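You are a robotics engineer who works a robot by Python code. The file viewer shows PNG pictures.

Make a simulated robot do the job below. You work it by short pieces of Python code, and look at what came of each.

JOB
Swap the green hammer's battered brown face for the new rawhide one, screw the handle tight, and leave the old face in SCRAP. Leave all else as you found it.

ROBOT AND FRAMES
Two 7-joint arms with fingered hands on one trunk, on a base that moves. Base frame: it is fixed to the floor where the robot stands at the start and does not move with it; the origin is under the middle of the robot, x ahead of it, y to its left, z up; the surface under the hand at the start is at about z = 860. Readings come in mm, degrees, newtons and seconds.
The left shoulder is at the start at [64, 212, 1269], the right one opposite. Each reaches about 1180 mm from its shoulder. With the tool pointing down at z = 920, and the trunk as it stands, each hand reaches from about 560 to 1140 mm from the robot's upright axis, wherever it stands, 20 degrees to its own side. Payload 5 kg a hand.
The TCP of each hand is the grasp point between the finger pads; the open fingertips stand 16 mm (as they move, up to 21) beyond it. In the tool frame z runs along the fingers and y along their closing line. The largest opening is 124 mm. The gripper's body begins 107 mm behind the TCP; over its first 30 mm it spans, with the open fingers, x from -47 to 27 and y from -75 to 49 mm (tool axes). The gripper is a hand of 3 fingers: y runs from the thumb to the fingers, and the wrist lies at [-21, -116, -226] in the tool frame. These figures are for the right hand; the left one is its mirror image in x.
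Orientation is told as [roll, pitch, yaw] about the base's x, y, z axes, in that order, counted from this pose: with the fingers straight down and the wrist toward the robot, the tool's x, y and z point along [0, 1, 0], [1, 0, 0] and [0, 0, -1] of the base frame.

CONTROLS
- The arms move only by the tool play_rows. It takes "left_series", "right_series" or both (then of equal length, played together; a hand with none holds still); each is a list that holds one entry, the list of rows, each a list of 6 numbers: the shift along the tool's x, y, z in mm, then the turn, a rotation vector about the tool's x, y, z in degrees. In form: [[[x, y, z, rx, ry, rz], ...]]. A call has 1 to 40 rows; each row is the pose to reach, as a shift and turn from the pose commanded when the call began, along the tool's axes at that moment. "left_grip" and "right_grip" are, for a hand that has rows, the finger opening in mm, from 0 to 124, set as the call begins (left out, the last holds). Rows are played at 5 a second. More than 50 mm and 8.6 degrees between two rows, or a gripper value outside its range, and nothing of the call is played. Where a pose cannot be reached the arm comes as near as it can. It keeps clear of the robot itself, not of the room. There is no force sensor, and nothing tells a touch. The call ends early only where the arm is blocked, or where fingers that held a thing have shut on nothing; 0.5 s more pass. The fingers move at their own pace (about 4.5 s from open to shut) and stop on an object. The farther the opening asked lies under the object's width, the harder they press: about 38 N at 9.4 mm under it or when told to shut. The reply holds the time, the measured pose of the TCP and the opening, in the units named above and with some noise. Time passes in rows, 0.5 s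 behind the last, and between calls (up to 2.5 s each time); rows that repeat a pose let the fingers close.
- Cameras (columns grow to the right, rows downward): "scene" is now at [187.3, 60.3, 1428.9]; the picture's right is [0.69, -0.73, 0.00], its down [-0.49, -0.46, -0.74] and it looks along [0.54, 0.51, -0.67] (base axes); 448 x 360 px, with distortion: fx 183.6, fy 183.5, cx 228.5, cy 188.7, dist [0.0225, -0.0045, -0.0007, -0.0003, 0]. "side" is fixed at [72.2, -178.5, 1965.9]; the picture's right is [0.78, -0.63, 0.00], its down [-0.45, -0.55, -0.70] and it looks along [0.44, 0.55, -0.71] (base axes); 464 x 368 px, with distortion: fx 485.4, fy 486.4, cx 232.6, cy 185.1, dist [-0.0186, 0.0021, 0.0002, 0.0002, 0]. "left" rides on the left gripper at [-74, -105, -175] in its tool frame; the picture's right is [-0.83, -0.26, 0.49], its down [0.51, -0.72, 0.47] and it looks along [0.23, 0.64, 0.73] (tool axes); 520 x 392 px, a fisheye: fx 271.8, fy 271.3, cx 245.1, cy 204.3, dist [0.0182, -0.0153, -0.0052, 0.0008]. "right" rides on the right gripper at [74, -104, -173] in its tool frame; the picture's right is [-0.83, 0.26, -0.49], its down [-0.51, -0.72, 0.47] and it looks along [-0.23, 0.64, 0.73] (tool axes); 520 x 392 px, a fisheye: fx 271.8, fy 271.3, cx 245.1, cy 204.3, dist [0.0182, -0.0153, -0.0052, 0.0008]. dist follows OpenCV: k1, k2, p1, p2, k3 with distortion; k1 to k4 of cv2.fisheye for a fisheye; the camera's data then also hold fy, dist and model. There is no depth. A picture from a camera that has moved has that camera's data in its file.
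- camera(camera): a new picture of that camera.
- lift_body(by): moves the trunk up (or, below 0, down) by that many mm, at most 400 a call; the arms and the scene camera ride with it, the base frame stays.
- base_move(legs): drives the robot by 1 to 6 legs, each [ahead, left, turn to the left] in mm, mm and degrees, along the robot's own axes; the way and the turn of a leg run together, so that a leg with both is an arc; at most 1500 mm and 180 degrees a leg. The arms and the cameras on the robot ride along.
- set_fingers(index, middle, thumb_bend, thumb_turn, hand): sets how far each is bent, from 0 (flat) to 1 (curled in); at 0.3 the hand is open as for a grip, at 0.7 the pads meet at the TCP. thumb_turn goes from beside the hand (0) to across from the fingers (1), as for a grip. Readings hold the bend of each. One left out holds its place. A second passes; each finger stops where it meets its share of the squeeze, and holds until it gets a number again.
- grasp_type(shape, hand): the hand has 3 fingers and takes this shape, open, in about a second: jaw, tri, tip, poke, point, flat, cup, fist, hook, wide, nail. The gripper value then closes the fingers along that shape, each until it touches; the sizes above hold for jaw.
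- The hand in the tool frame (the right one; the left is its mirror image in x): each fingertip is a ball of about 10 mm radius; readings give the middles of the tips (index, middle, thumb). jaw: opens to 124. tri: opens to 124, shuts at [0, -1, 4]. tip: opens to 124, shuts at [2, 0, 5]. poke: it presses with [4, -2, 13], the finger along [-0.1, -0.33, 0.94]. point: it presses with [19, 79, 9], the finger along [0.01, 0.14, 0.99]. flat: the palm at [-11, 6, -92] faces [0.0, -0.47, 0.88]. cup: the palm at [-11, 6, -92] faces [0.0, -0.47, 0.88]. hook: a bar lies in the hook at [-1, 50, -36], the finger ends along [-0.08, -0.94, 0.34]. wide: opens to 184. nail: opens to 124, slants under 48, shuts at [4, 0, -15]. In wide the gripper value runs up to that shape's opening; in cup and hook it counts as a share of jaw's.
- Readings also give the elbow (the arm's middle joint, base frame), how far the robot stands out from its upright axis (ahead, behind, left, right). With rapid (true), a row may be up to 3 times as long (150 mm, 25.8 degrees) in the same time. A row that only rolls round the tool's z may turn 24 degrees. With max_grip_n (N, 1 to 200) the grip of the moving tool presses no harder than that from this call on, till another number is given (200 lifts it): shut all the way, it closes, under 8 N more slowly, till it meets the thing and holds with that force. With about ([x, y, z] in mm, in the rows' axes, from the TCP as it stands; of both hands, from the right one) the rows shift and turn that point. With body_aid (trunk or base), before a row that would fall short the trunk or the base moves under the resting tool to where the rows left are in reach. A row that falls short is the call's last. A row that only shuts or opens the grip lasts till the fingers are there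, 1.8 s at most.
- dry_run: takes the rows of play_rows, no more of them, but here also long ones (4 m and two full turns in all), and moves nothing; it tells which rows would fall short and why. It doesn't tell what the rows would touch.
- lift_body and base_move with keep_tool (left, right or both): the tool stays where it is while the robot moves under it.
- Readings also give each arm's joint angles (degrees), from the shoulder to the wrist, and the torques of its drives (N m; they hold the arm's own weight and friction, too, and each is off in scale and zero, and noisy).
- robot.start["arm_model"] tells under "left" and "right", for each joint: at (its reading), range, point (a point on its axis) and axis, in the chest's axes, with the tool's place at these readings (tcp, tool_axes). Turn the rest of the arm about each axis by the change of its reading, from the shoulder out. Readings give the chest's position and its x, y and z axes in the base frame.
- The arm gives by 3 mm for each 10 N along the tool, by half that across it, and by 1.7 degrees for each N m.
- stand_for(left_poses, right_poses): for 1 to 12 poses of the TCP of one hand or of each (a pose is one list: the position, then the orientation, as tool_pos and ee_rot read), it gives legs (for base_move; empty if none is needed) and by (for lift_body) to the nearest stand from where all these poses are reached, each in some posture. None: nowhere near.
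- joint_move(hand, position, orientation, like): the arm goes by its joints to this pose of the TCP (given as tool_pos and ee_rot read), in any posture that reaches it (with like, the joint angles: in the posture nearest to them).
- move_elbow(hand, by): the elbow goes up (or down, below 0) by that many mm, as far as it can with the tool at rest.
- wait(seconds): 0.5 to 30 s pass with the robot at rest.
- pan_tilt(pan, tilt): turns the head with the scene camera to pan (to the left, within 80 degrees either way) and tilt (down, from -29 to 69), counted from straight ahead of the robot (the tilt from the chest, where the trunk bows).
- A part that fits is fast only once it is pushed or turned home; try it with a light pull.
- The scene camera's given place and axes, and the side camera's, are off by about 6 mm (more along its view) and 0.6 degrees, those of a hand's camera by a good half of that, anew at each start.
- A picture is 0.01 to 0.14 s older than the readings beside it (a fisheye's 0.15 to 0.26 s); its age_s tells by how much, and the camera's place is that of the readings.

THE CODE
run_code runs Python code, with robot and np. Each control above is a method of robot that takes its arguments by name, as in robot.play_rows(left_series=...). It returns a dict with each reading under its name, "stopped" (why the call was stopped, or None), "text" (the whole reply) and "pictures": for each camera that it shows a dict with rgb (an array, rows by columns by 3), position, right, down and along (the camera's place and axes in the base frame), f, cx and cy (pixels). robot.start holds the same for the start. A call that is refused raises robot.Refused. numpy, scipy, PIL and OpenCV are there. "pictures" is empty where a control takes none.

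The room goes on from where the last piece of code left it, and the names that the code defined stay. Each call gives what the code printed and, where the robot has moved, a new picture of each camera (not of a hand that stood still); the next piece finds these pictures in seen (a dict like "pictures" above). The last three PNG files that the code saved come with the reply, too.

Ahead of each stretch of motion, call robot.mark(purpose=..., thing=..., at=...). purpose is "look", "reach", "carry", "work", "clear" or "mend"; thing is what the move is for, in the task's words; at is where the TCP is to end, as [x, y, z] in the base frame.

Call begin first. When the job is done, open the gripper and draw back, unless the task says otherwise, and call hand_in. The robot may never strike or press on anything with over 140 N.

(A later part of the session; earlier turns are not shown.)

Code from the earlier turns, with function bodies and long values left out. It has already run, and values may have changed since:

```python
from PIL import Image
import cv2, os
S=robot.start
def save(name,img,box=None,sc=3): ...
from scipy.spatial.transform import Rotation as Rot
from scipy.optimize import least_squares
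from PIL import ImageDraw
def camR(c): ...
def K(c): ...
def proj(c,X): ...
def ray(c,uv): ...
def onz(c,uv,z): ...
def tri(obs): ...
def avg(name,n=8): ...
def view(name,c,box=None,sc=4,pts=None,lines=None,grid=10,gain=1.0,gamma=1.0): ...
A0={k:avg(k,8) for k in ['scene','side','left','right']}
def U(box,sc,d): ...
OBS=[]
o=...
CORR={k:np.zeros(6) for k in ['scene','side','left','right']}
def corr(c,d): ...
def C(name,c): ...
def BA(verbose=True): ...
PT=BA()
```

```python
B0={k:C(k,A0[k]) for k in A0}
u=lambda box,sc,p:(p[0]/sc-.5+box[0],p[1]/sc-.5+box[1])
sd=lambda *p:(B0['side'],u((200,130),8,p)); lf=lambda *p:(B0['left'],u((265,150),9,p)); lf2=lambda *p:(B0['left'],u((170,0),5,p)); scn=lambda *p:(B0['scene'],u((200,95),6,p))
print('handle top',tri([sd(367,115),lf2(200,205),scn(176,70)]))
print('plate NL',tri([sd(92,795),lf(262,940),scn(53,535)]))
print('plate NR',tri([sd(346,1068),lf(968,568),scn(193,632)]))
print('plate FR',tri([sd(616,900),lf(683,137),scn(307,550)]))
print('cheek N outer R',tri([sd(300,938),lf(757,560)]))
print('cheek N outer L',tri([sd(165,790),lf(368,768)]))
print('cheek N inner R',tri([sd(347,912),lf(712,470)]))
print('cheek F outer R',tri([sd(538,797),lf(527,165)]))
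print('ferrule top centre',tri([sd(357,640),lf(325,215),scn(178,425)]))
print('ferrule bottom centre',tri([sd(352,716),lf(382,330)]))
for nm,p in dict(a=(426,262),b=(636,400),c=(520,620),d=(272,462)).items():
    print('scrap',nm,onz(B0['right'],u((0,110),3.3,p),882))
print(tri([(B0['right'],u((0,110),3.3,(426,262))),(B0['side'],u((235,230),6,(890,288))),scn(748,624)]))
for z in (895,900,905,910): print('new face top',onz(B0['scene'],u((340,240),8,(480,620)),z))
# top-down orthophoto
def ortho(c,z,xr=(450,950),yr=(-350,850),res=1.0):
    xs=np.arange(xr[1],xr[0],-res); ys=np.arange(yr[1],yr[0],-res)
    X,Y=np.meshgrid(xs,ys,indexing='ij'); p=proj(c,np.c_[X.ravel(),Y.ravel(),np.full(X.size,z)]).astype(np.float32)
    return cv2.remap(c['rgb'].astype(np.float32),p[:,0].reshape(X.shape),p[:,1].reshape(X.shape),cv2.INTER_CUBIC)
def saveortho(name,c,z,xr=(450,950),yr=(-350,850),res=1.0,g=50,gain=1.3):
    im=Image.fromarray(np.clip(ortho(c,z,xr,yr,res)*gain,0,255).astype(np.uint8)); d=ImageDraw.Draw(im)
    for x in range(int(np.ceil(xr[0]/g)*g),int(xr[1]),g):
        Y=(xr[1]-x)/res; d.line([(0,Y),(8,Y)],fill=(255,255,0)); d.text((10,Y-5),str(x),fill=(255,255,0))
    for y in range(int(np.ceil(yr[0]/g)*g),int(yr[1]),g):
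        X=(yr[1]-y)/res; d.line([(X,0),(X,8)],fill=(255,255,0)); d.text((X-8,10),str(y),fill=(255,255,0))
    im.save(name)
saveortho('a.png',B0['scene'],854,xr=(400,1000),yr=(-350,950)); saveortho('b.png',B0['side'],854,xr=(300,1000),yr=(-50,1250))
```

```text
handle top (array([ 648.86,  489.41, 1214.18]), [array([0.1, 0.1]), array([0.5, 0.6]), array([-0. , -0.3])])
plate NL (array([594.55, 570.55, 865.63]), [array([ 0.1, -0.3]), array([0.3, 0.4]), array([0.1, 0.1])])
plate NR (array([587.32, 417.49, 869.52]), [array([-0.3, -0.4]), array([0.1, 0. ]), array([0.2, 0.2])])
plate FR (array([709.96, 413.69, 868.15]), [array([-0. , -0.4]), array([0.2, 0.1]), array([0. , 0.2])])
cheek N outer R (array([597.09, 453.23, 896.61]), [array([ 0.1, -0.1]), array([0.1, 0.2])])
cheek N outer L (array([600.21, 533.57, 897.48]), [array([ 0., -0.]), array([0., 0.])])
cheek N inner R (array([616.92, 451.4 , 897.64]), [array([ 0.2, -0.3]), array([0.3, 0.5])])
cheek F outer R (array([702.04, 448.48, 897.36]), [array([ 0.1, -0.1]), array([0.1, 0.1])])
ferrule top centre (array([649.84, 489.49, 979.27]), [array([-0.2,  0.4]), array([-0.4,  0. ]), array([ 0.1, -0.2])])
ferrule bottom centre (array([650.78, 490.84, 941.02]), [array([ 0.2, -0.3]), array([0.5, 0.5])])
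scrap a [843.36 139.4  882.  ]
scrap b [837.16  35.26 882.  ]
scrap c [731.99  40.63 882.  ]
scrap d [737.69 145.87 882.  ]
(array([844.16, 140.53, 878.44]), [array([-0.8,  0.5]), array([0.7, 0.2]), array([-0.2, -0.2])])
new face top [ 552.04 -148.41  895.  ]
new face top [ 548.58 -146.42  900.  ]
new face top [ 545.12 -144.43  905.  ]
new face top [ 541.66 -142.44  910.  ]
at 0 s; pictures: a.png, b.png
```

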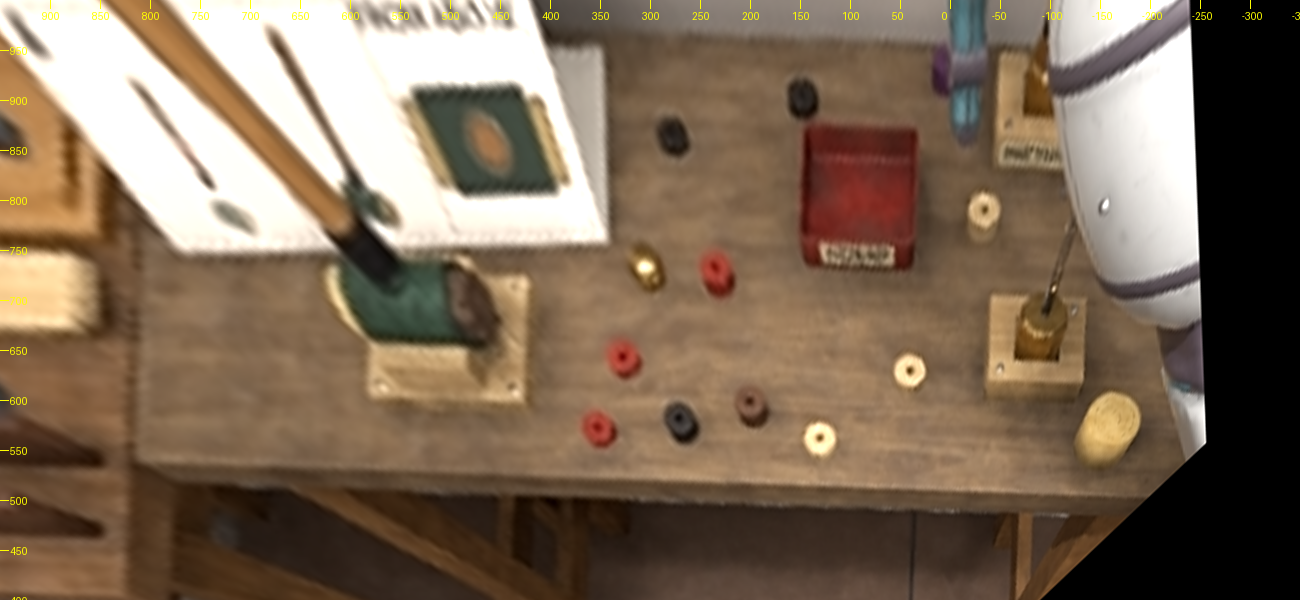

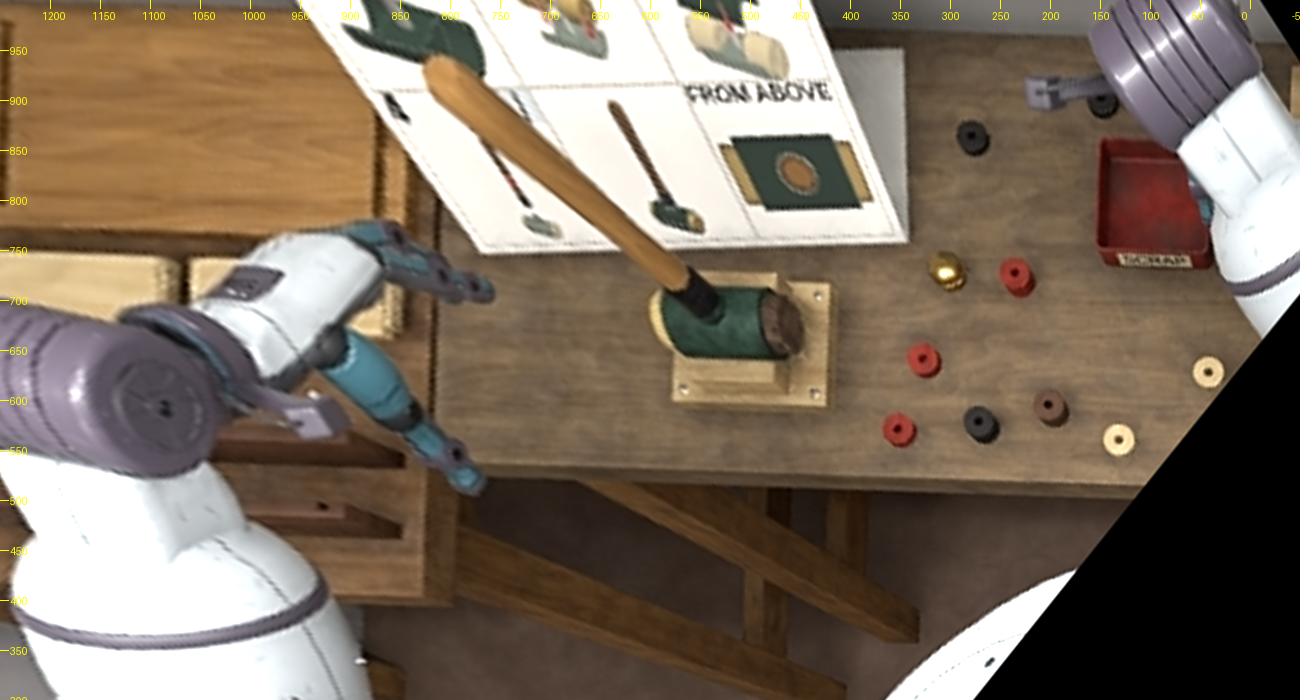

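```python
AM=S['arm_model']
R0=np.array([[0,1,0],[1,0,0],[0,0,-1.]]).T
def rpy2R(e): return Rot.from_euler('xyz',e,degrees=True).as_matrix()@R0
def R2rpy(R): return Rot.from_matrix(R@R0.T).as_euler('xyz',degrees=True)
def orth(R):
    a,s,b=np.linalg.svd(R); return a@b
def fk(hand,q,st,allp=False):
    m=AM[hand]; R=np.eye(3); t=np.zeros(3); pts=[]
    for i in range(7):
        p=np.array(m['point'][i]); a=np.array(m['axis'][i]); a=a/np.linalg.norm(a)
        pts.append(R@p+t)
        th=np.radians(q[i]-m['at'][i]); Kx=np.array([[0,-a[2],a[1]],[a[2],0,-a[0]],[-a[1],a[0],0]])
        Ri=np.eye(3)+np.sin(th)*Kx+(1-np.cos(th))*Kx@Kx
        t=t+R@(p-Ri@p); R=R@Ri
    Cx=orth(np.array(st['chest axes']).T); cp=np.array(st['chest position'])
    P_=Cx@(R@np.array(m['tcp'])+t)+cp; RR=Cx@R@orth(np.array(m['tool_axes']).T)
    if allp: return P_,RR,np.array(pts)@Cx.T+cp
    return P_,RR
for h in ['left','right']:
    p,R,pts=fk(h,S[h+'_joint angles'],S,True); print(p,R2rpy(R)); print(pts)
def rel(p0,Ra,p,R):
    return list(np.r_[Ra.T@(np.array(p)-p0),np.degrees(Rot.from_matrix(Ra.T@R).as_rotvec())])
CMD={h:(np.array(S[h+'_tool_pos'],float),rpy2R(S[h+'_ee_rot'])) for h in ['left','right']}
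def dry(hand,poses):
    p0,Ra=CMD[hand]
    rows=[rel(p0,Ra,p,R) for p,R in poses]
    r=robot.dry_run(**{hand+'_series':[rows]}); return r
for y0 in (-60,-90,-120,-150):
    poses=[([500,550,1260],rpy2R([0,0,y0*0.3])),([650,490,1270],rpy2R([0,0,y0])),([650,490,1190],rpy2R([0,0,y0]))]+[([650,490,1190],rpy2R([0,0,y])) for y in range(y0+15,180,15)]
    r=dry('left',poses); print(y0,r['text'][:900]); 
print(r.keys())
```

```text
[ 490.53  558.4  1117.16] [-0.06 -0.07  0.03]
[[  64.3   127.1  1269.41]
 [  64.3   210.9  1269.41]
 [  45.03  337.98 1205.51]
 [  29.71  647.03 1072.51]
 [ 148.98  648.12 1156.24]
 [ 374.47  579.9  1342.54]
 [ 407.65  579.87 1298.57]]
[ 751.33    7.25 1023.76] [0.03 0.   0.02]
[[  64.3  -128.8  1269.41]
 [  64.3  -212.5  1269.41]
 [ 163.15 -230.75 1167.01]
 [ 417.57 -254.41  947.56]
 [ 508.12 -176.72 1031.34]
 [ 635.56  -14.28 1249.26]
 [ 668.67  -14.22 1205.41]]
-60 every row is in reach
left fingertips at the last pose, as now bent (base frame): [[583.0, 518.0, 1186.0], [577.0, 493.0, 1185.0], [719.0, 472.0, 1188.0]]
-90 every row is in reach
left fingertips at the last pose, as now bent (base frame): [[583.0, 518.0, 1186.0], [577.0, 493.0, 1185.0], [719.0, 472.0, 1188.0]]
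-120 every row is in reach
left fingertips at the last pose, as now bent (base frame): [[583.0, 518.0, 1186.0], [577.0, 493.0, 1185.0], [719.0, 472.0, 1188.0]]
-150 every row is in reach
left fingertips at the last pose, as now bent (base frame): [[583.0, 518.0, 1186.0], [577.0, 493.0, 1185.0], [719.0, 472.0, 1188.0]]
dict_keys(['stopped', 'text', 'every row is in reach', 'left fingertips at the last pose, as now bent (base frame)', 'pictures'])
at 0 s; pictures: scene, side
```

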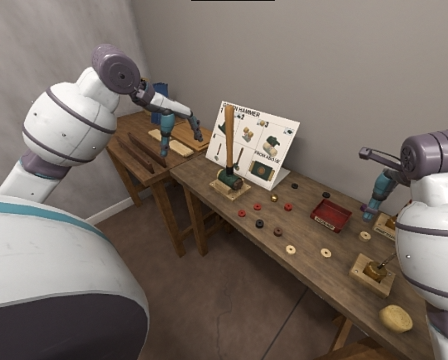

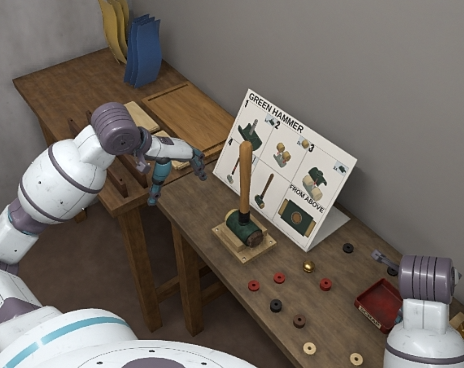

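```python
def ik(hand,p,R,q0,st,w=0.02,lim=4):
    rg=np.array(AM[hand]['range']); lo=rg[:,0]+lim; hi=rg[:,1]-lim
    q0=np.clip(q0,lo+1e-3,hi-1e-3)
    def f(q):
        a,b=fk(hand,q,st)
        return np.r_[a-p,np.degrees(Rot.from_matrix(b.T@R).as_rotvec())*5,(q-q0)*w]
    s=least_squares(f,q0,bounds=(lo,hi)); return s.x,np.linalg.norm(s.fun[:6])
q=np.array(S['left_joint angles'])
for y in list(range(0,-151,-30))+list(range(-120,181,30)):
    q,e=ik('left',np.array([650,490,1190.]),rpy2R([0,0,y]),q,S)
    print(y,q.round(0),round(e,1),fk('left',q,S,True)[2][3].round(0))
# handle profile from the left camera
from scipy.ndimage import map_coordinates
def samp(c,uv):
    return np.stack([map_coordinates(c['rgb'][...,k].astype(float),[uv[:,1],uv[:,0]],order=1) for k in range(3)],1)
def profile(c,ctr,zs,half=28):
    out=[]
    d=np.array(ctr)-np.array(c['position'])[:2]; d/=np.linalg.norm(d); n=np.array([-d[1],d[0]])
    for z in zs:
        s=np.arange(-half,half,.1); X=np.c_[ctr[0]+s*n[0],ctr[1]+s*n[1],np.full(len(s),z)]
        v=samp(c,proj(c,X))[:,2]; g=np.gradient(cv2.GaussianBlur(v[:,None],(1,0),0,sigmaY=8)[:,0])
        m=len(s)//2; a=s[np.argmin(g[:m-60])]; b=s[m+60+np.argmax(g[m+60:])]
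        out.append((z,(a+b)/2,b-a))
    return n,np.array(out)
for k in ['left','side','scene']:
    n,o=profile(B0[k],(650,490),range(990,1215,20),22); print(k,n); print(o.T)
```

```text
0 [ -7.  98.  46. 112.  84. -67.  30.] 0.0 [ 134.  681. 1333.]
-30 [-12.  98.  48. 103. 106. -64. -11.] 0.0 [ 140.  680. 1333.]
-60 [-20. 103.  53.  93. 127. -72. -49.] 0.0 [ 177.  669. 1354.]
-90 [-27. 111.  56.  83. 139. -87. -79.] 0.0 [ 232.  648. 1376.]
-120 [ -33.  118.   59.   75.  140. -104. -105.] 0.0 [ 286.  619. 1390.]
-150 [ -25.  129.   40.   74.  142. -111. -138.] 0.0 [ 322.  571. 1455.]
-120 [ -21.  124.   37.   76.  150.  -99. -113.] 0.0 [ 285.  597. 1449.]
-90 [-12. 117.  32.  83. 149. -82. -87.] 0.0 [ 229.  628. 1439.]
-60 [  1. 112.  22.  93. 140. -64. -57.] 0.0 [ 171.  650. 1431.]
-30 [ 17. 120.   0. 103. 134. -42. -27.] 0.0 [ 130.  626. 1502.]
0 [ 17. 143. -14. 112. 134. -19.   7.] 0.0 [ 151.  506. 1638.]
30 [ 15. 143.  -8. 116.  93. -35.  73.] 0.0 [ 160.  503. 1638.]
60 [  9. 143.   2. 114.  92. -58. 103.] 0.0 [ 198.  498. 1630.]
90 [  1. 143.  10. 107. 100. -78. 124.] 0.0 [ 249.  494. 1610.]
120 [ -7. 143.  16.  97. 112. -94. 144.] 0.0 [ 295.  491. 1584.]
150 [ -13.  143.   19.   86.  126. -104.  165.] 0.0 [ 327.  489. 1558.]
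180 [ -16.  143.   11.   73.  144. -107.  168.] 69.0 [ 340.  493. 1542.]
left [-0.01  1.  ]
[[ 990.   1010.   1030.   1050.   1070.   1090.   1110.   1130.   1150.   1170.   1190.   1210.  ]
 [   1.15    1.1     0.9     0.55    0.7     0.65    0.5     0.5     0.35    0.3     0.2     0.45]
 [  25.7    24.4    23.8    23.7    24.6    25.9    27.6    28.8    30.1    31.     31.4    28.7 ]]
side [-0.76  0.65]
[[ 990.   1010.   1030.   1050.   1070.   1090.   1110.   1130.   1150.   1170.   1190.   1210.  ]
 [  -2.8     1.55   -0.85   -0.3     0.05   -0.75   -0.55   -0.15   -0.2     1.05    0.05   -2.1 ]
 [  35.2    26.9    21.3    25.8    25.9    27.9    28.1    28.3    31.2    32.7    32.9    33.4 ]]
scene [-0.68  0.73]
[[ 990.   1010.   1030.   1050.   1070.   1090.   1110.   1130.   1150.   1170.   1190.   1210.  ]
 [  -1.     -1.15   -1.2    -1.2     0.5     0.3     0.15   -3.5     2.75    0.      0.     -0.1 ]
 [  24.6    24.3    23.8    23.6    26.6    26.4    26.3    24.8    36.7    31.     30.6    29.4 ]]
at 0 s; pictures: none, as the robot has not moved
```

```python
from scipy.spatial.transform import Slerp
from math import comb
LAST=dict(S)
def ease(t): return t*t*(3-2*t)*0.6+0.4*t
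def bez(pts,t):
    n=len(pts)-1; return sum(comb(n,i)*(1-t)**(n-i)*t**i*np.array(p,float) for i,p in enumerate(pts))
def path(hand,ctrl,R1=None,step=35,ang=7.5,start=None,nmin=2,rt=(0,1)):
    p0,Ra=start or CMD[hand]; R1=Ra if R1 is None else R1
    pts=[p0]+list(ctrl); sl=Slerp([0,1],Rot.from_matrix([Ra,R1]))
    for n in range(nmin,200):
        ts=[ease(i/n) for i in range(n+1)]
        ps=[(bez(pts,t),sl(np.clip((t-rt[0])/(rt[1]-rt[0]),0,1)).as_matrix()) for t in ts]
        if all(np.linalg.norm(a[0]-b[0])<=step and np.degrees(Rot.from_matrix(a[1].T@b[1]).magnitude())<=ang for a,b in zip(ps,ps[1:])): break
    return ps[1:]
def show(r,hands):
    for h in hands:
        print(h,'pos',r[h+'_tool_pos'],'cmd',CMD[h][0].round(1),'rot',r[h+'_ee_rot'],'cmd',R2rpy(CMD[h][1]).round(1),'w',r[h+'_width'])
        print('  tips',r[h+'_fingertips'],'bend',r[h+'_bend'],'\n  q',r[h+'_joint angles'],'tau',r[h+'_joint torques'],'elbow',r[h+'_elbow'])
    print('t',r['time_s'],'stopped',r['stopped'],'chest',r['chest position'])
def play(left=None,right=None,quiet=False,**kw):
    global LAST
    a={}; hs=[]
    if left and right:
        n=max(len(left),len(right)); left=left+[left[-1]]*(n-len(left)); right=right+[right[-1]]*(n-len(right))
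    for h,ps in (('left',left),('right',right)):
        if ps: a[h+'_series']=[[[float(x) for x in rel(*CMD[h],p,R)] for p,R in ps]]; hs.append(h)
    r=robot.play_rows(**a,**kw)
    for h,ps in (('left',left),('right',right)):
        if ps: CMD[h]=(np.array(ps[-1][0],float),ps[-1][1])
    LAST=r
    if not quiet or r['stopped']: show(r,hs)
    if r['stopped']: print(r['text'])
    return r
HX=np.array([650.0,490.4])
HOFF=np.array([4.0,1.2,0])
def hpose(yaw,z,xy=None):
    R=rpy2R([0,0,yaw]); xy=HX if xy is None else xy
    return (np.r_[xy,z]-R@HOFF,R)
p1,R1=hpose(-110,1252)
ps=path('left',[(491,559,1290),(625,500,1315),p1],R1)
for p,R in ps:
    tips=p+np.array([[-8,71,5],[16,71,5],[0,-72,2]])@R.T
    print(p.round(0),np.linalg.norm(tips[:,:2]-HX,axis=1).min().round(0),end=' | ')
print(dry('left',ps)['text'])
robot.mark(purpose='reach',thing="green hammer's handle",at=[650,490,1183])
r=play(left=ps,left_grip=60)
```

```text
[ 491.  559. 1129.] 105.0 | [ 492.  558. 1145.] 102.0 | [ 494.  557. 1163.] 99.0 | [ 498.  555. 1182.] 94.0 | [ 504.  553. 1201.] 88.0 | [ 512.  550. 1220.] 79.0 | [ 522.  545. 1237.] 67.0 | [ 534.  540. 1251.] 54.0 | [ 547.  535. 1264.] 44.0 | [ 561.  529. 1273.] 37.0 | [ 575.  522. 1279.] 36.0 | [ 589.  517. 1283.] 40.0 | [ 602.  511. 1283.] 47.0 | [ 613.  506. 1282.] 54.0 | [ 623.  502. 1278.] 60.0 | [ 631.  499. 1273.] 64.0 | [ 637.  496. 1268.] 67.0 | [ 642.  495. 1262.] 69.0 | [ 645.  494. 1256.] 70.0 | [ 647.  493. 1252.] 71.0 | every row is in reach
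left fingertips at the last pose, as now bent (base frame): [[614.0, 430.0, 1248.0], [637.0, 421.0, 1247.0], [671.0, 561.0, 1250.0]]
left pos [647.9, 492.5, 1252.1] cmd [ 646.7  492.9 1252. ] rot [0.1, -0.4, -110.1] cmd [   0.    0. -110.] w 58.6
  tips [[-7.8, 39.3, 4.4], [15.8, 40.2, 5.6], [-0.3, -40.8, 2.7]] bend [0.51, 0.51, 0.5, 1.0] 
  q [-17.5, 121.2, 41.7, 74.5, 149.7, -99.7, -100.4] tau [29.74, 24.27, 15.54, -7.27, 1.02, -0.54, 0.14] elbow [260.9, 607.8, 1453.6]
t 4.4 stopped None chest [46.5, -1.0, 1277.7]
at 4 s; pictures: scene, left, side
```

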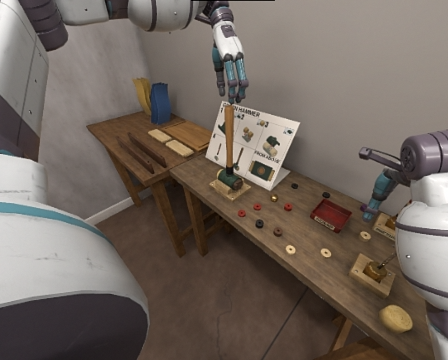

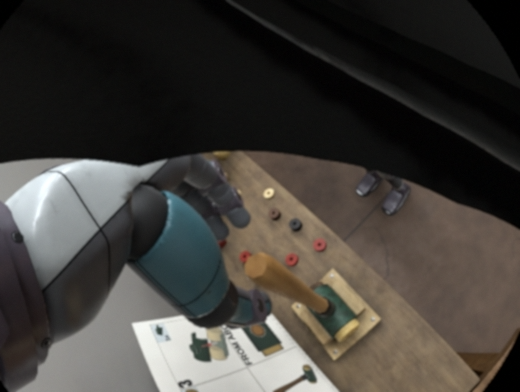

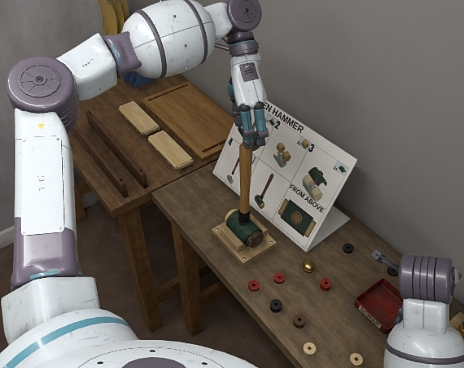

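```python
L=[robot.camera(camera='left')['pictures']['left'] for i in range(6)]
print(np.array([l['position'] for l in L]), np.array([l['along'] for l in L])*100)
A1=avg('left',8); c=C('left',A1)
def circ(ctr,r,ax=(0,0,1),n=48,a0=0,a1=360):
    ax=np.array(ax,float); ax/=np.linalg.norm(ax)
    e1=np.array([1.,0,0]) if abs(ax[2])>.9 else np.cross(ax,[0,0,1.]); e1=e1-ax*(e1@ax); e1/=np.linalg.norm(e1); e2=np.cross(e1,ax)
    t=np.radians(np.linspace(a0,a1,n)); return np.array(ctr)+r*(np.outer(np.cos(t),e1)+np.outer(np.sin(t),e2))
view('a.png',c,(220,175,400,375),5.5,pts=np.array(list(PT.values())),lines=[circ([*HX,1214],12),circ([*HX,1190],15.6),circ([*HX,979],14.5)])
view('b.png',c,(220,175,400,375),5.5)
```

```text
[[ 613.7  618.4 1426. ]
 [ 613.7  618.4 1426. ]
 [ 613.7  618.4 1426. ]
 [ 613.7  618.4 1426. ]
 [ 613.7  618.4 1426. ]
 [ 613.7  618.4 1426. ]] [[ -0.14 -68.59 -72.77]
 [ -0.14 -68.59 -72.77]
 [ -0.14 -68.59 -72.77]
 [ -0.14 -68.59 -72.77]
 [ -0.14 -68.59 -72.77]
 [ -0.14 -68.59 -72.77]]
at 4 s; pictures: a.png, b.png
```

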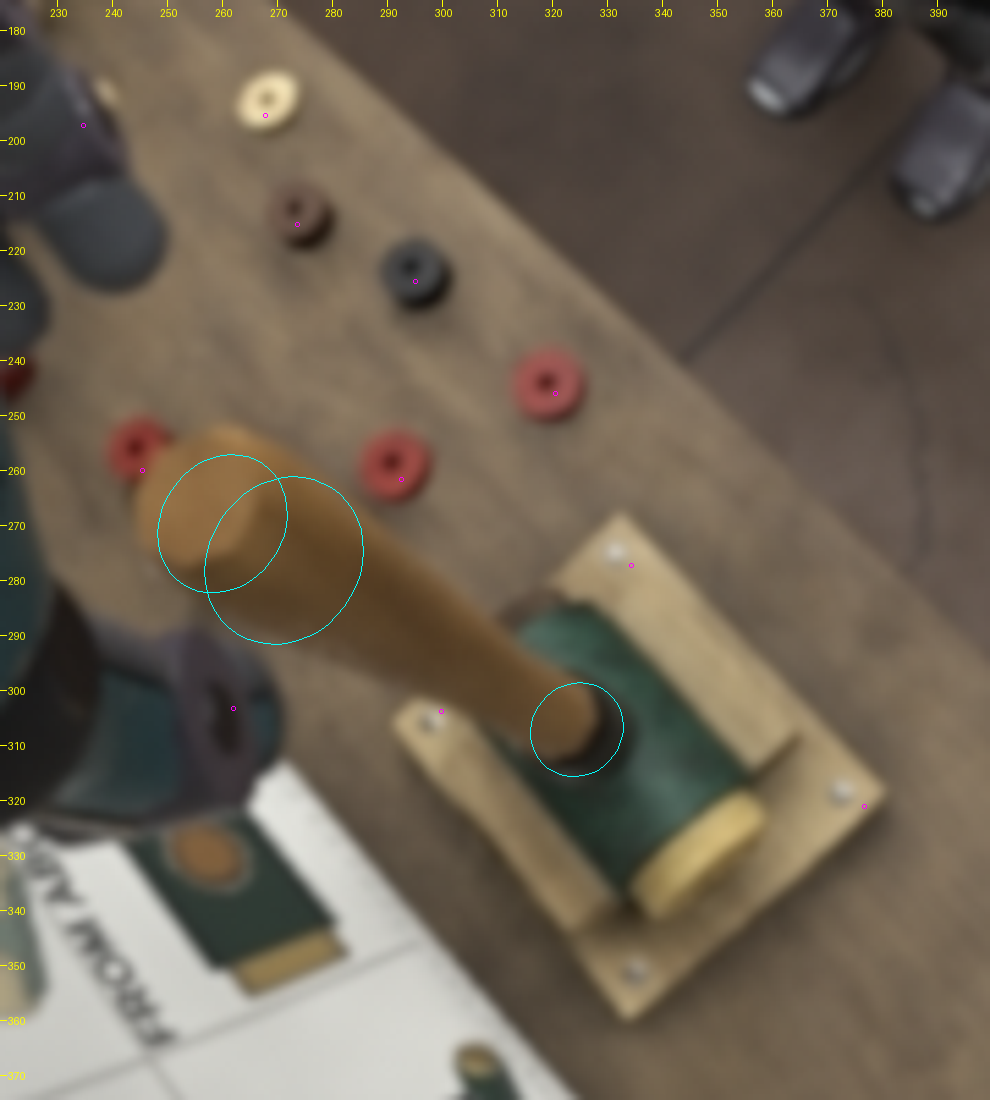

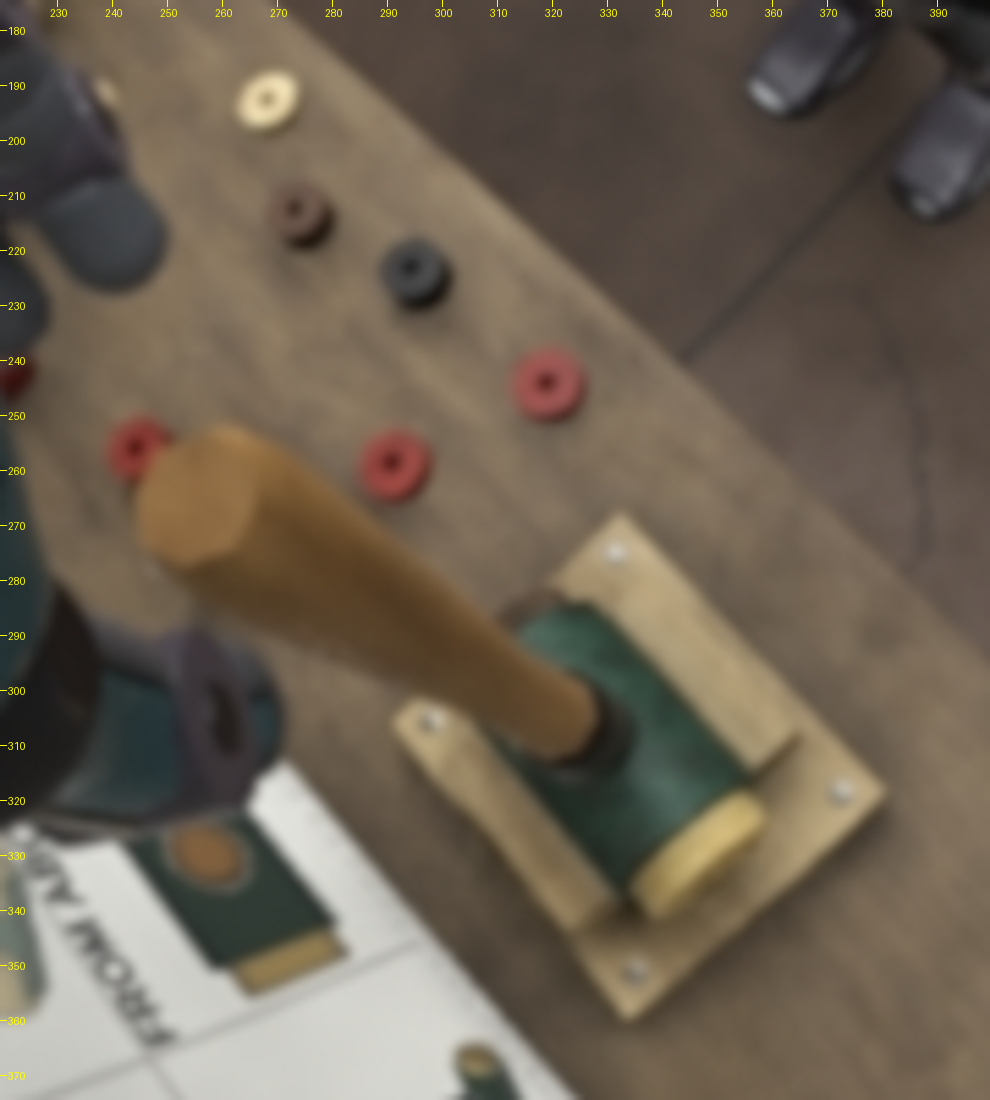

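```python
OBS.append(('left',A1,U((220,175),5.5,dict(cream1=(267,99),brown=(294,208),black1=(410,268),red1=(546,383),red2=(392,462),red3=(135,447),sNR=(616,552),sNL=(842,792),sFR=(431,720),sFL=(637,971),hTop=(197,503),pNR=(621,511),pNL=(889,791),pFR=(391,721)))))
OBS[0][2].update(U((200,95),6,dict(pNL=(53,535),pNR=(193,632),pFR=(307,550))))
OBS[1][2].update(U((265,150),9,dict(pNL=(262,940),pNR=(968,568),pFR=(683,137)))); OBS[1][2].update(U((170,0),5,dict(hTop=(195,200))))
OBS[2][2].update(U((200,130),8,dict(pNL=(92,795),pNR=(346,1068),pFR=(616,900),hTop=(367,112))))
PT=BA()
```

```text
rms px 0.30135769813426144 max 1.9027221427437553
scene [ 0.82  4.77 10.62 -0.41  0.03  0.45]
side [ 0.28 -1.57  8.65 -0.16 -0.08 -0.02]
left [ 1.56 -0.75 -0.73 -0.75  0.13 -0.18]
right [ 0.98  0.27 -6.17 -0.24  0.1   0.01]
bf1 [848.61 271.14 872.55]
black1 [569.3  264.92 872.33]
brown [584.65 196.64 873.4 ]
cBL [741.44 759.92 859.93]
cBR [754.48 340.34 856.7 ]
cTL [ 896.85  769.29 1115.27]
cTR [ 903.06  345.32 1120.62]
cream1 [554.4  129.48 865.4 ]
cream2 [621.26  41.52 865.22]
cream3 [771.41 -30.12 870.77]
hTop [ 648.03  487.35 1215.7 ]
jigR [ 664.89 -113.54  881.7 ]
pFR [704.97 410.03 871.75]
pNL [592.39 566.82 866.72]
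pNR [584.74 414.68 871.12]
red1 [566.16 347.85 863.23]
red2 [634.44 322.89 864.45]
red3 [713.62 229.51 872.59]
sFR [692.94 420.66 873.67]
sNL [603.48 554.66 866.3 ]
sNR [597.22 425.36 871.27]
stN [839.03 -50.22 883.78]
at 4 s; pictures: none, as the robot has not moved
```

```python
for st,c in ((S,A0['left']),(LAST,A1)):
    R=rpy2R(st['left_ee_rot']); print(R.T@(c['position']-np.array(st['left_tool_pos'])), (camR(c)@R).ravel()*100)
    p,Rf=fk('left',st['left_joint angles'],st); print(p,R2rpy(Rf),st['robot x, y, heading'],st['chest axes'])
LEVEL=[['pFR','pNL','pNR'],['sFR','sNL','sNR','sFL'],['red1','red2'],['cream1','cream2']]
VD={}
def BA(verbose=True,vs=(0.7,0.15)):
    names=sorted({k for _,_,o in OBS for k in o if sum(k in oo for _,_,oo in OBS)>1})
    X0=[tri([(c,o[k]) for n,c,o in OBS if k in o])[0] for k in names]
    cams=list(CORR); nv=len(OBS)
    sig={'scene':[4,4,7,.45,.45,.45],'side':[4,4,7,.45,.45,.45],'left':[2.2,2.2,3.5,.3,.3,.3],'right':[2.2,2.2,3.5,.3,.3,.3]}
    def f(p,det=False):
        D=p[:24].reshape(4,6); V=p[24:24+6*nv].reshape(-1,6); X=p[24+6*nv:].reshape(-1,3); res=[]
        for j,(n,c,o) in enumerate(OBS):
            cc=corr(c,D[cams.index(n)]+V[j]); ks=[k for k in o if k in names]
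            e=proj(cc,X[[names.index(k) for k in ks]])-np.array([o[k] for k in ks])
            if det: print(j,n,'rms',np.sqrt((e**2).mean()).round(2),'worst',ks[np.abs(e).max(1).argmax()],np.abs(e).max().round(2),'V',V[j])
            res.append((e/0.3).ravel())
        for i,n in enumerate(cams): res.append(D[i]/np.array(sig[n]))
        res.append((V/np.array([vs[0]]*3+[vs[1]]*3)).ravel())
        for g in LEVEL:
            z=np.array([X[names.index(k)][2] for k in g if k in names]); res.append((z-z.mean())/0.3)
        return np.concatenate(res)
    s=least_squares(f,np.r_[np.zeros(24+6*nv),np.ravel(X0)],loss='huber',f_scale=2)
    for i,n in enumerate(cams): CORR[n]=s.x[6*i:6*i+6]
    for j in range(nv): VD[j]=s.x[24+6*j:30+6*j]
    PT=dict(zip(names,s.x[24+6*nv:].reshape(-1,3)))
    if verbose:
        f(s.x,True)
        for n in cams: print(n,CORR[n])
        print({k:PT[k].round(1).tolist() for k in PT})
    return PT
def CV(j): return corr(OBS[j][1],CORR[OBS[j][0]]+VD[j%len(OBS)])
PT=BA()
```

```text
[ -73.  -105.7 -175.4] [-82.96 -26.27  49.27  50.79 -72.16  47.05  23.2   64.05  73.21]
[ 490.53  558.4  1117.16] [-0.06 -0.07  0.03] [0.8, -0.9, 0.4] [[0.91, 0.0, -0.4146], [0.0, 1.0, 0.0], [0.4146, 0.0, 0.91]]
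[ -75.08 -105.26 -174.77] [-82.87 -26.35  49.37  50.88 -72.22  46.86  23.31  63.95  73.26]
[ 646.65  491.95 1252.56] [   0.14   -0.3  -110.06] [0.8, -0.9, 0.4] [[0.9099, 0.0, -0.4149], [0.0, 1.0, 0.0001], [0.4149, -0.0001, 0.9099]]
0 scene rms 0.18 worst sNL 0.63 V [ 0.05  0.11  0.08 -0.04 -0.    0.07]
1 left rms 0.13 worst sNL 0.31 V [0.22 0.22 0.44 0.14 0.17 0.23]
2 side rms 0.1 worst pNL 0.23 V [ 0.09  0.01  0.06 -0.   -0.02  0.02]
3 right rms 0.07 worst cream1 0.14 V [ 0.15  0.03 -0.26 -0.09  0.04  0.04]
4 left rms 0.15 worst cream1 0.4 V [-0.15 -0.18 -0.44 -0.27 -0.15 -0.89]
scene [ 1.74  3.74  7.7  -0.33 -0.04  0.65]
side [ 2.97  0.21  6.39 -0.03 -0.16  0.17]
left [ 0.75  0.33  0.11 -0.53  0.1  -0.28]
right [ 1.45  0.34 -6.42 -0.37  0.15  0.16]
{'bf1': [852.8, 273.5, 866.2], 'black1': [569.0, 264.9, 873.3], 'brown': [584.5, 196.5, 873.6], 'cBL': [740.4, 758.2, 864.6], 'cBR': [753.2, 339.5, 859.2], 'cTL': [896.1, 766.4, 1119.3], 'cTR': [902.6, 343.5, 1121.8], 'cream1': [553.8, 129.5, 865.6], 'cream2': [620.2, 41.1, 865.7], 'cream3': [769.5, -30.9, 872.1], 'hTop': [649.2, 487.1, 1215.2], 'jigR': [663.1, -114.3, 882.0], 'pFR': [704.3, 409.9, 873.6], 'pNL': [590.2, 564.7, 873.6], 'pNR': [584.1, 414.3, 873.7], 'red1': [565.6, 347.6, 865.5], 'red2': [634.3, 322.6, 865.5], 'red3': [713.5, 228.8, 873.2], 'sFR': [692.2, 420.9, 874.1], 'sNL': [601.3, 552.6, 873.9], 'sNR': [596.4, 425.0, 874.1], 'stN': [837.3, -51.5, 884.3]}
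at 4 s; pictures: none, as the robot has not moved
```

```python
print(onz(C('left',A1),OBS[4][2]['hTop'],1215), onz(A1,OBS[4][2]['hTop'],1215))
HX=np.array([649.5,487.5])
ps=path('left',[hpose(-110,1235)[0],hpose(-110,1186)[0]],step=18)
r=play(left=ps,quiet=True)
r=play(left=[CMD['left']],left_grip=0)
```

```text
[ 648.79  486.19 1215.  ] [ 648.21  482.79 1215.  ]
left pos [646.9, 491.7, 1185.5] cmd [ 646.2  490.  1186. ] rot [0.1, -0.4, -110.1] cmd [   0.    0. -110.] w 22.8
  tips [[-9.0, 23.1, 5.3], [15.7, 21.7, 4.8], [-0.6, -19.3, 2.7]] bend [0.61, 0.62, 0.64, 1.0] 
  q [-21.1, 119.1, 40.9, 78.1, 147.7, -94.4, -102.3] tau [29.78, 23.81, 16.5, -6.83, 1.39, -0.4, 0.25] elbow [265.0, 617.5, 1427.8]
t 8.5 stopped None chest [46.3, -0.7, 1277.7]
at 8 s; pictures: scene, left, side
```

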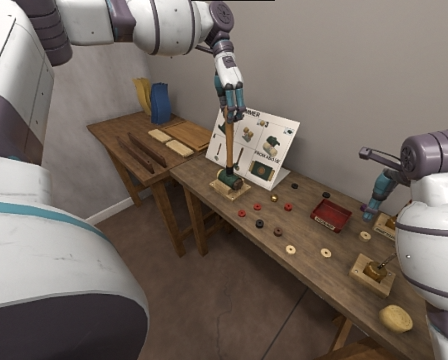

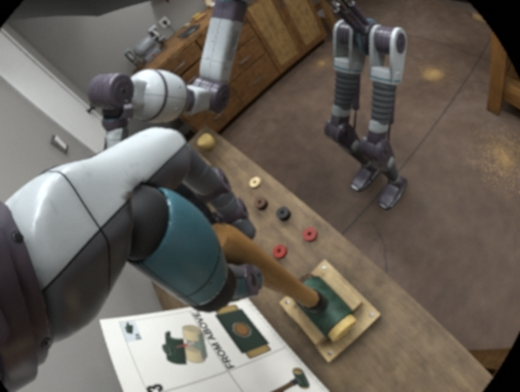

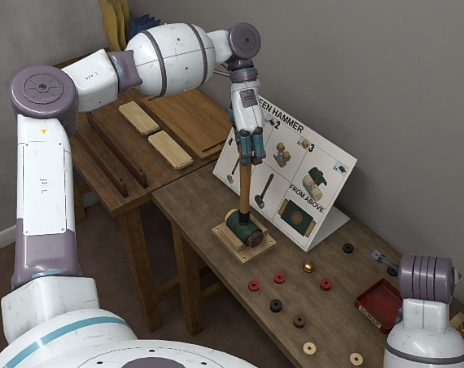

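```python
def ccen(t):
    t=np.array(t)[:,:2]; A=2*(t[1:]-t[0]); b=(t[1:]**2).sum(1)-(t[0]**2).sum(); c=np.linalg.solve(A,b); return c,np.linalg.norm(t[0]-c)
def hcen(r):
    c,rad=ccen(r['left_fingertips']); p,R=fk('left',r['left_joint angles'],r)
    print('handle in tool',c,round(rad,1),'world(read)',np.array(r['left_tool_pos'])+rpy2R(r['left_ee_rot'])@np.r_[c,0],'world(fk)',p+R@np.r_[c,0],R2rpy(R))
    return c
HOFF[:2]=hcen(LAST)
HX=np.array([648.0,486.8])
G0={k:avg(k,6) for k in ['side','scene','left']}
def turn(y0,y1,z0,z1,mx=8.3,xy=None):
    n=2
    while True:
        t=np.linspace(0,1,n+1); v=np.minimum(1,np.minimum(np.arange(1,n+1),np.arange(n,0,-1))/3.); s=np.r_[0,np.cumsum(v)]/v.sum()
        if np.abs(np.diff(s)*(y1-y0)).max()<=mx: break
        n+=1
    return [hpose(y0+(y1-y0)*a,z0+(z1-z0)*a,xy) for a in s[1:]]
robot.mark(purpose='work',thing="green hammer's handle (unscrew)",at=[648,487,1187])
ps=turn(-110,115,1186,1187.5)
print(len(ps),dry('left',ps)['text'][:60])
r=play(left=ps); hcen(r)
G1={k:avg(k,6) for k in ['side','scene','left']}
def pair(name,cs,box,sc,**kw):
    ims=[]
    for c in cs:
        view('_t.jpg',c,box,sc,**kw); ims.append(np.array(Image.open('_t.jpg')))
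    Image.fromarray(np.concatenate(ims,1)).save(name)
pair('a.png',[G0['side'],G1['side']],(205,180,285,270),8)
```

```text
handle in tool [2.27 3.3 ] 22.8 world(read) [ 647.9   487.82 1185.53] world(fk) [ 647.55  485.99 1185.77] [   0.06   -0.33 -110.04]
30 left hand would fall short: row 24, 25, 26, 27, 28, 29, 30 (
left pos [651.2, 483.7, 1186.4] cmd [ 651.4  484.8 1187.5] rot [0.0, 0.0, 115.0] cmd [  0.   0. 115.] w 21.5
  tips [[-9.1, 23.6, 3.7], [15.6, 20.5, 5.3], [-0.6, -19.3, 2.7]] bend [0.62, 0.63, 0.64, 1.0] 
  q [-8.4, 138.1, 22.9, 99.1, 105.3, -97.3, 143.2] tau [32.72, 20.72, 12.91, -11.84, -1.26, -1.05, 0.19] elbow [292.1, 523.5, 1557.1]
t 14.9 stopped None chest [46.4, -1.0, 1278.0]
handle in tool [0.9  3.29] 22.6 world(read) [ 649.   486.3 1186.4] world(fk) [ 648.68  485.45 1187.1 ] [  0.05  -0.05 115.1 ]
at 15 s; pictures: scene, left, side, a.png
```

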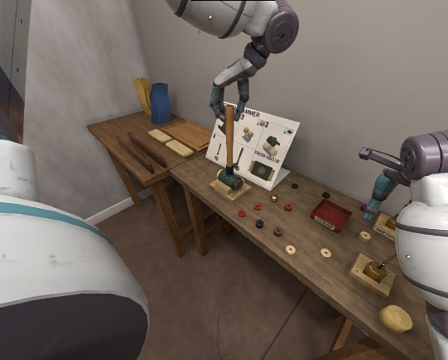

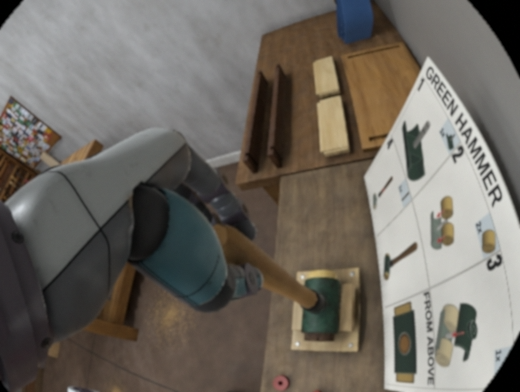

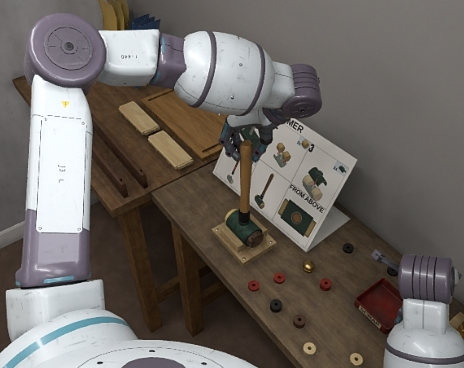

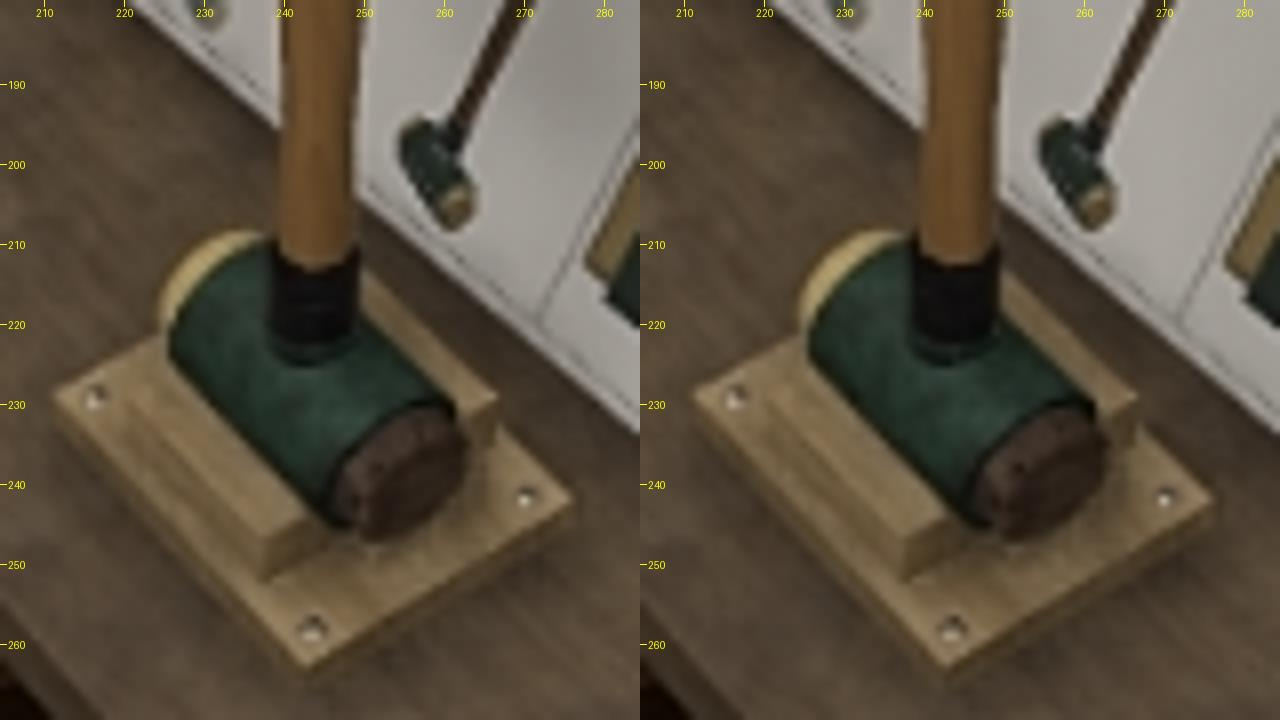

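```python
def ferr(c,name,zc=979):
    cc=C(name,c); d=np.array(cc['position'])[:2]-HX; d/=np.linalg.norm(d); n=np.array([-d[1],d[0]])
    zs=np.arange(zc-22,zc+25,.25); v=0
    for s in np.linspace(-5,5,7):
        xy=HX+d*12+n*s; v=v+samp(cc,proj(cc,np.c_[np.tile(xy,(len(zs),1)),zs]))[:,0]
    lo=v[:30].mean(); hi=v[-30:].mean(); a=np.clip((v-lo)/(hi-lo),0,1)
    return round(zs[np.argmax(a>.5)],2)
for g in (A0,G0,G1): print([ferr(g[k],k) for k in ('side','scene')])
pair('a.png',[G0['left'],G1['left']],(195,195,375,365),4)
view('b.png',G1['left'],(360,60,520,392),4)
```

```text
[np.float64(982.75), np.float64(983.0)]
[np.float64(983.0), np.float64(983.0)]
[np.float64(984.75), np.float64(984.5)]
at 15 s; pictures: a.png, b.png
```

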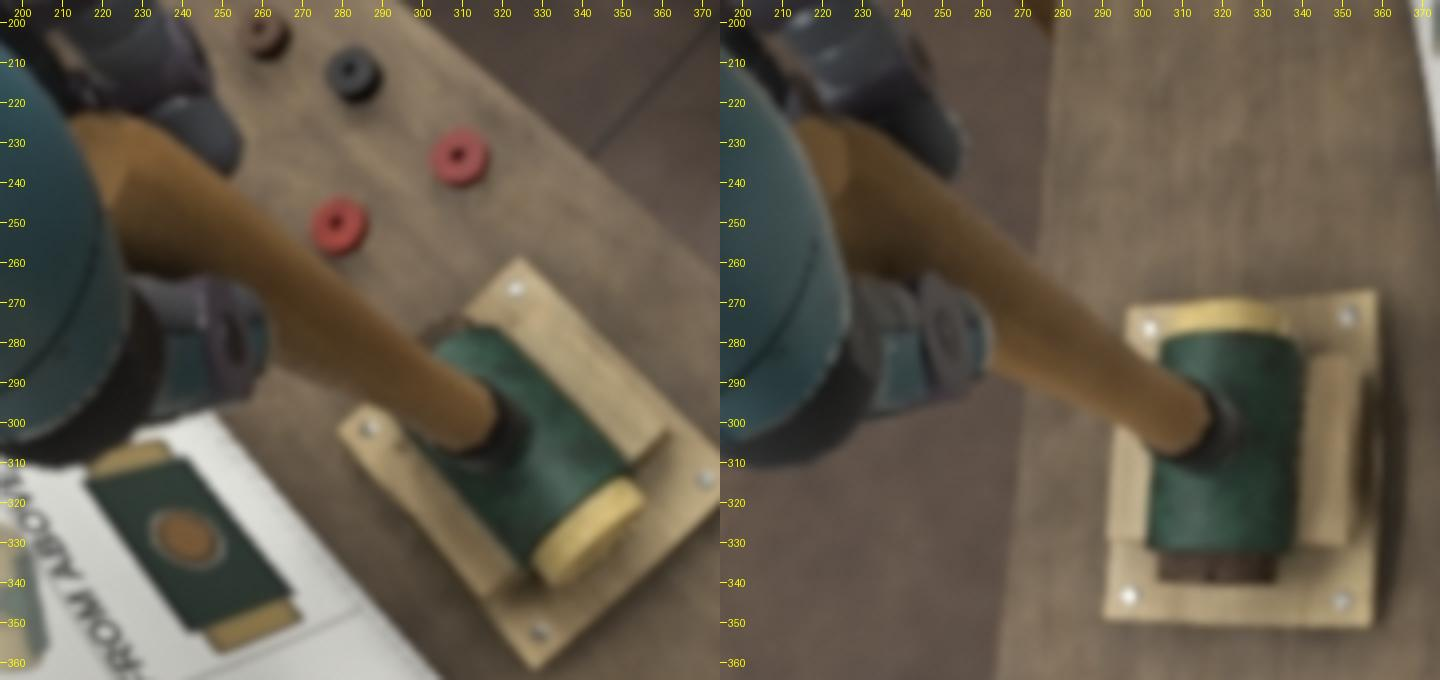

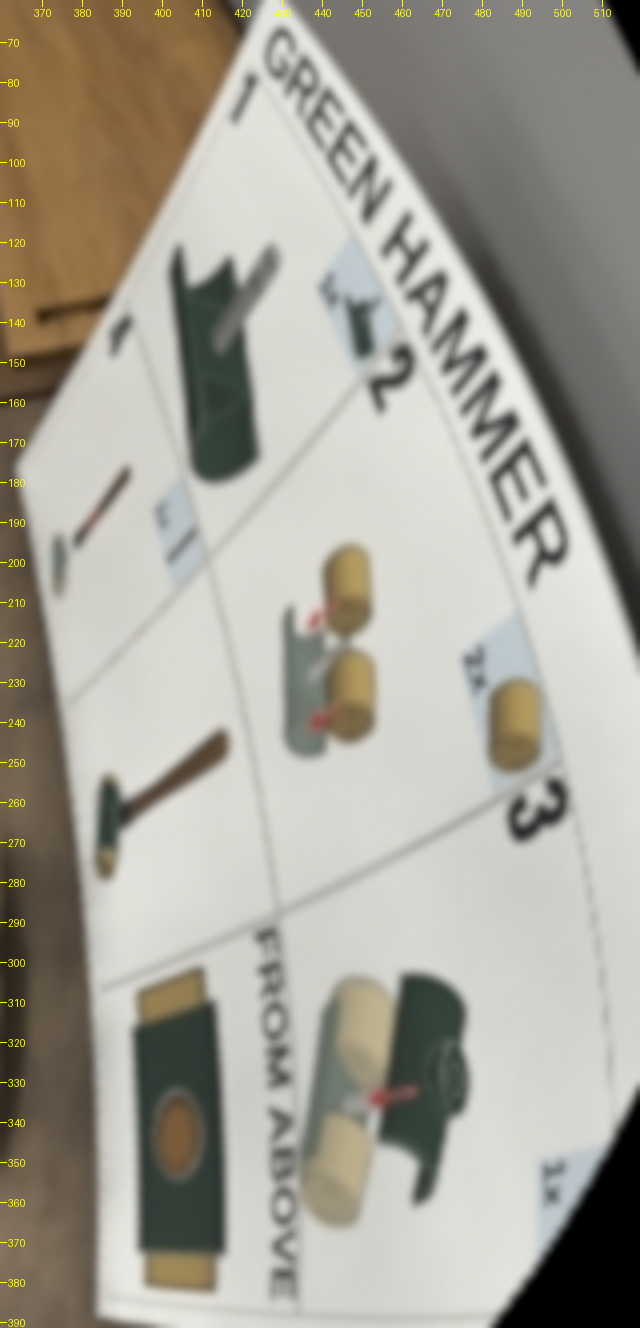

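```python
def shift(a,b,box):
    A=a['rgb'].astype(np.float32); B=b['rgb'].astype(np.float32)
    ys,xs=np.mgrid[box[1]:box[3],box[0]:box[2]]; uv=np.c_[xs.ravel(),ys.ravel()].astype(float)
    Ab=dict(rgb=cv2.GaussianBlur(A,(0,0),.8)); Bb=dict(rgb=cv2.GaussianBlur(B,(0,0),.8)); va=samp(Ab,uv)
    f=lambda p:(samp(Bb,uv+p[:2])*p[2]-va).ravel()
    return least_squares(f,[0.01,0.01,1],diff_step=None).x
def rises(ga,gb):
    for nm,box in dict(brown=(246,230,263,247),tan=(224,208,237,221),ferr=(239,206,249,218),plate=(236,254,252,266)).items():
        s=shift(ga['side'],gb['side'],box); k=(proj(B0['side'],[650,490,910])-proj(B0['side'],[650,490,911]))[0,1]
        print(nm,'du px',s[0].round(2),'rise mm',(-s[1]/k).round(1),end=' | ')
    print()
robot.mark(purpose='work',thing="green hammer's handle (light pull)",at=[651,485,1192])
r=play(left=[hpose(115,1190),hpose(115,1192)]); hcen(r)
G2={k:avg(k,6) for k in ['side','scene','left']}
rises(G0,G1); rises(G1,G2)
```

```text
left pos [651.5, 485.5, 1186.9] cmd [ 651.4  484.8 1192. ] rot [0.1, 0.0, 115.0] cmd [  0.   0. 115.] w 21.0
  tips [[-9.1, 23.6, 3.7], [15.6, 20.5, 5.3], [-0.6, -19.3, 2.7]] bend [0.62, 0.63, 0.64, 1.0] 
  q [-8.3, 138.1, 22.9, 99.0, 105.3, -97.4, 143.0] tau [38.45, 22.16, 15.58, -14.15, -2.2, -1.65, 0.36] elbow [289.0, 519.7, 1557.8]
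t 15.5 stopped None chest [46.6, 0.5, 1277.4]
handle in tool [0.9  3.29] 22.6 world(read) [ 649.3  488.1 1186.9] world(fk) [ 648.94  487.45 1187.24] [  0.12  -0.04 115.05]
brown du px 0.02 rise mm 0.3 | tan du px -0.03 rise mm 0.2 | ferr du px 0.19 rise mm 1.9 | plate du px -0.02 rise mm -0.1 | 
brown du px -0.03 rise mm 0.3 | tan du px -0.04 rise mm 0.1 | ferr du px -0.09 rise mm 0.6 | plate du px 0.02 rise mm 0.0 |
at 16 s; pictures: scene, side
```

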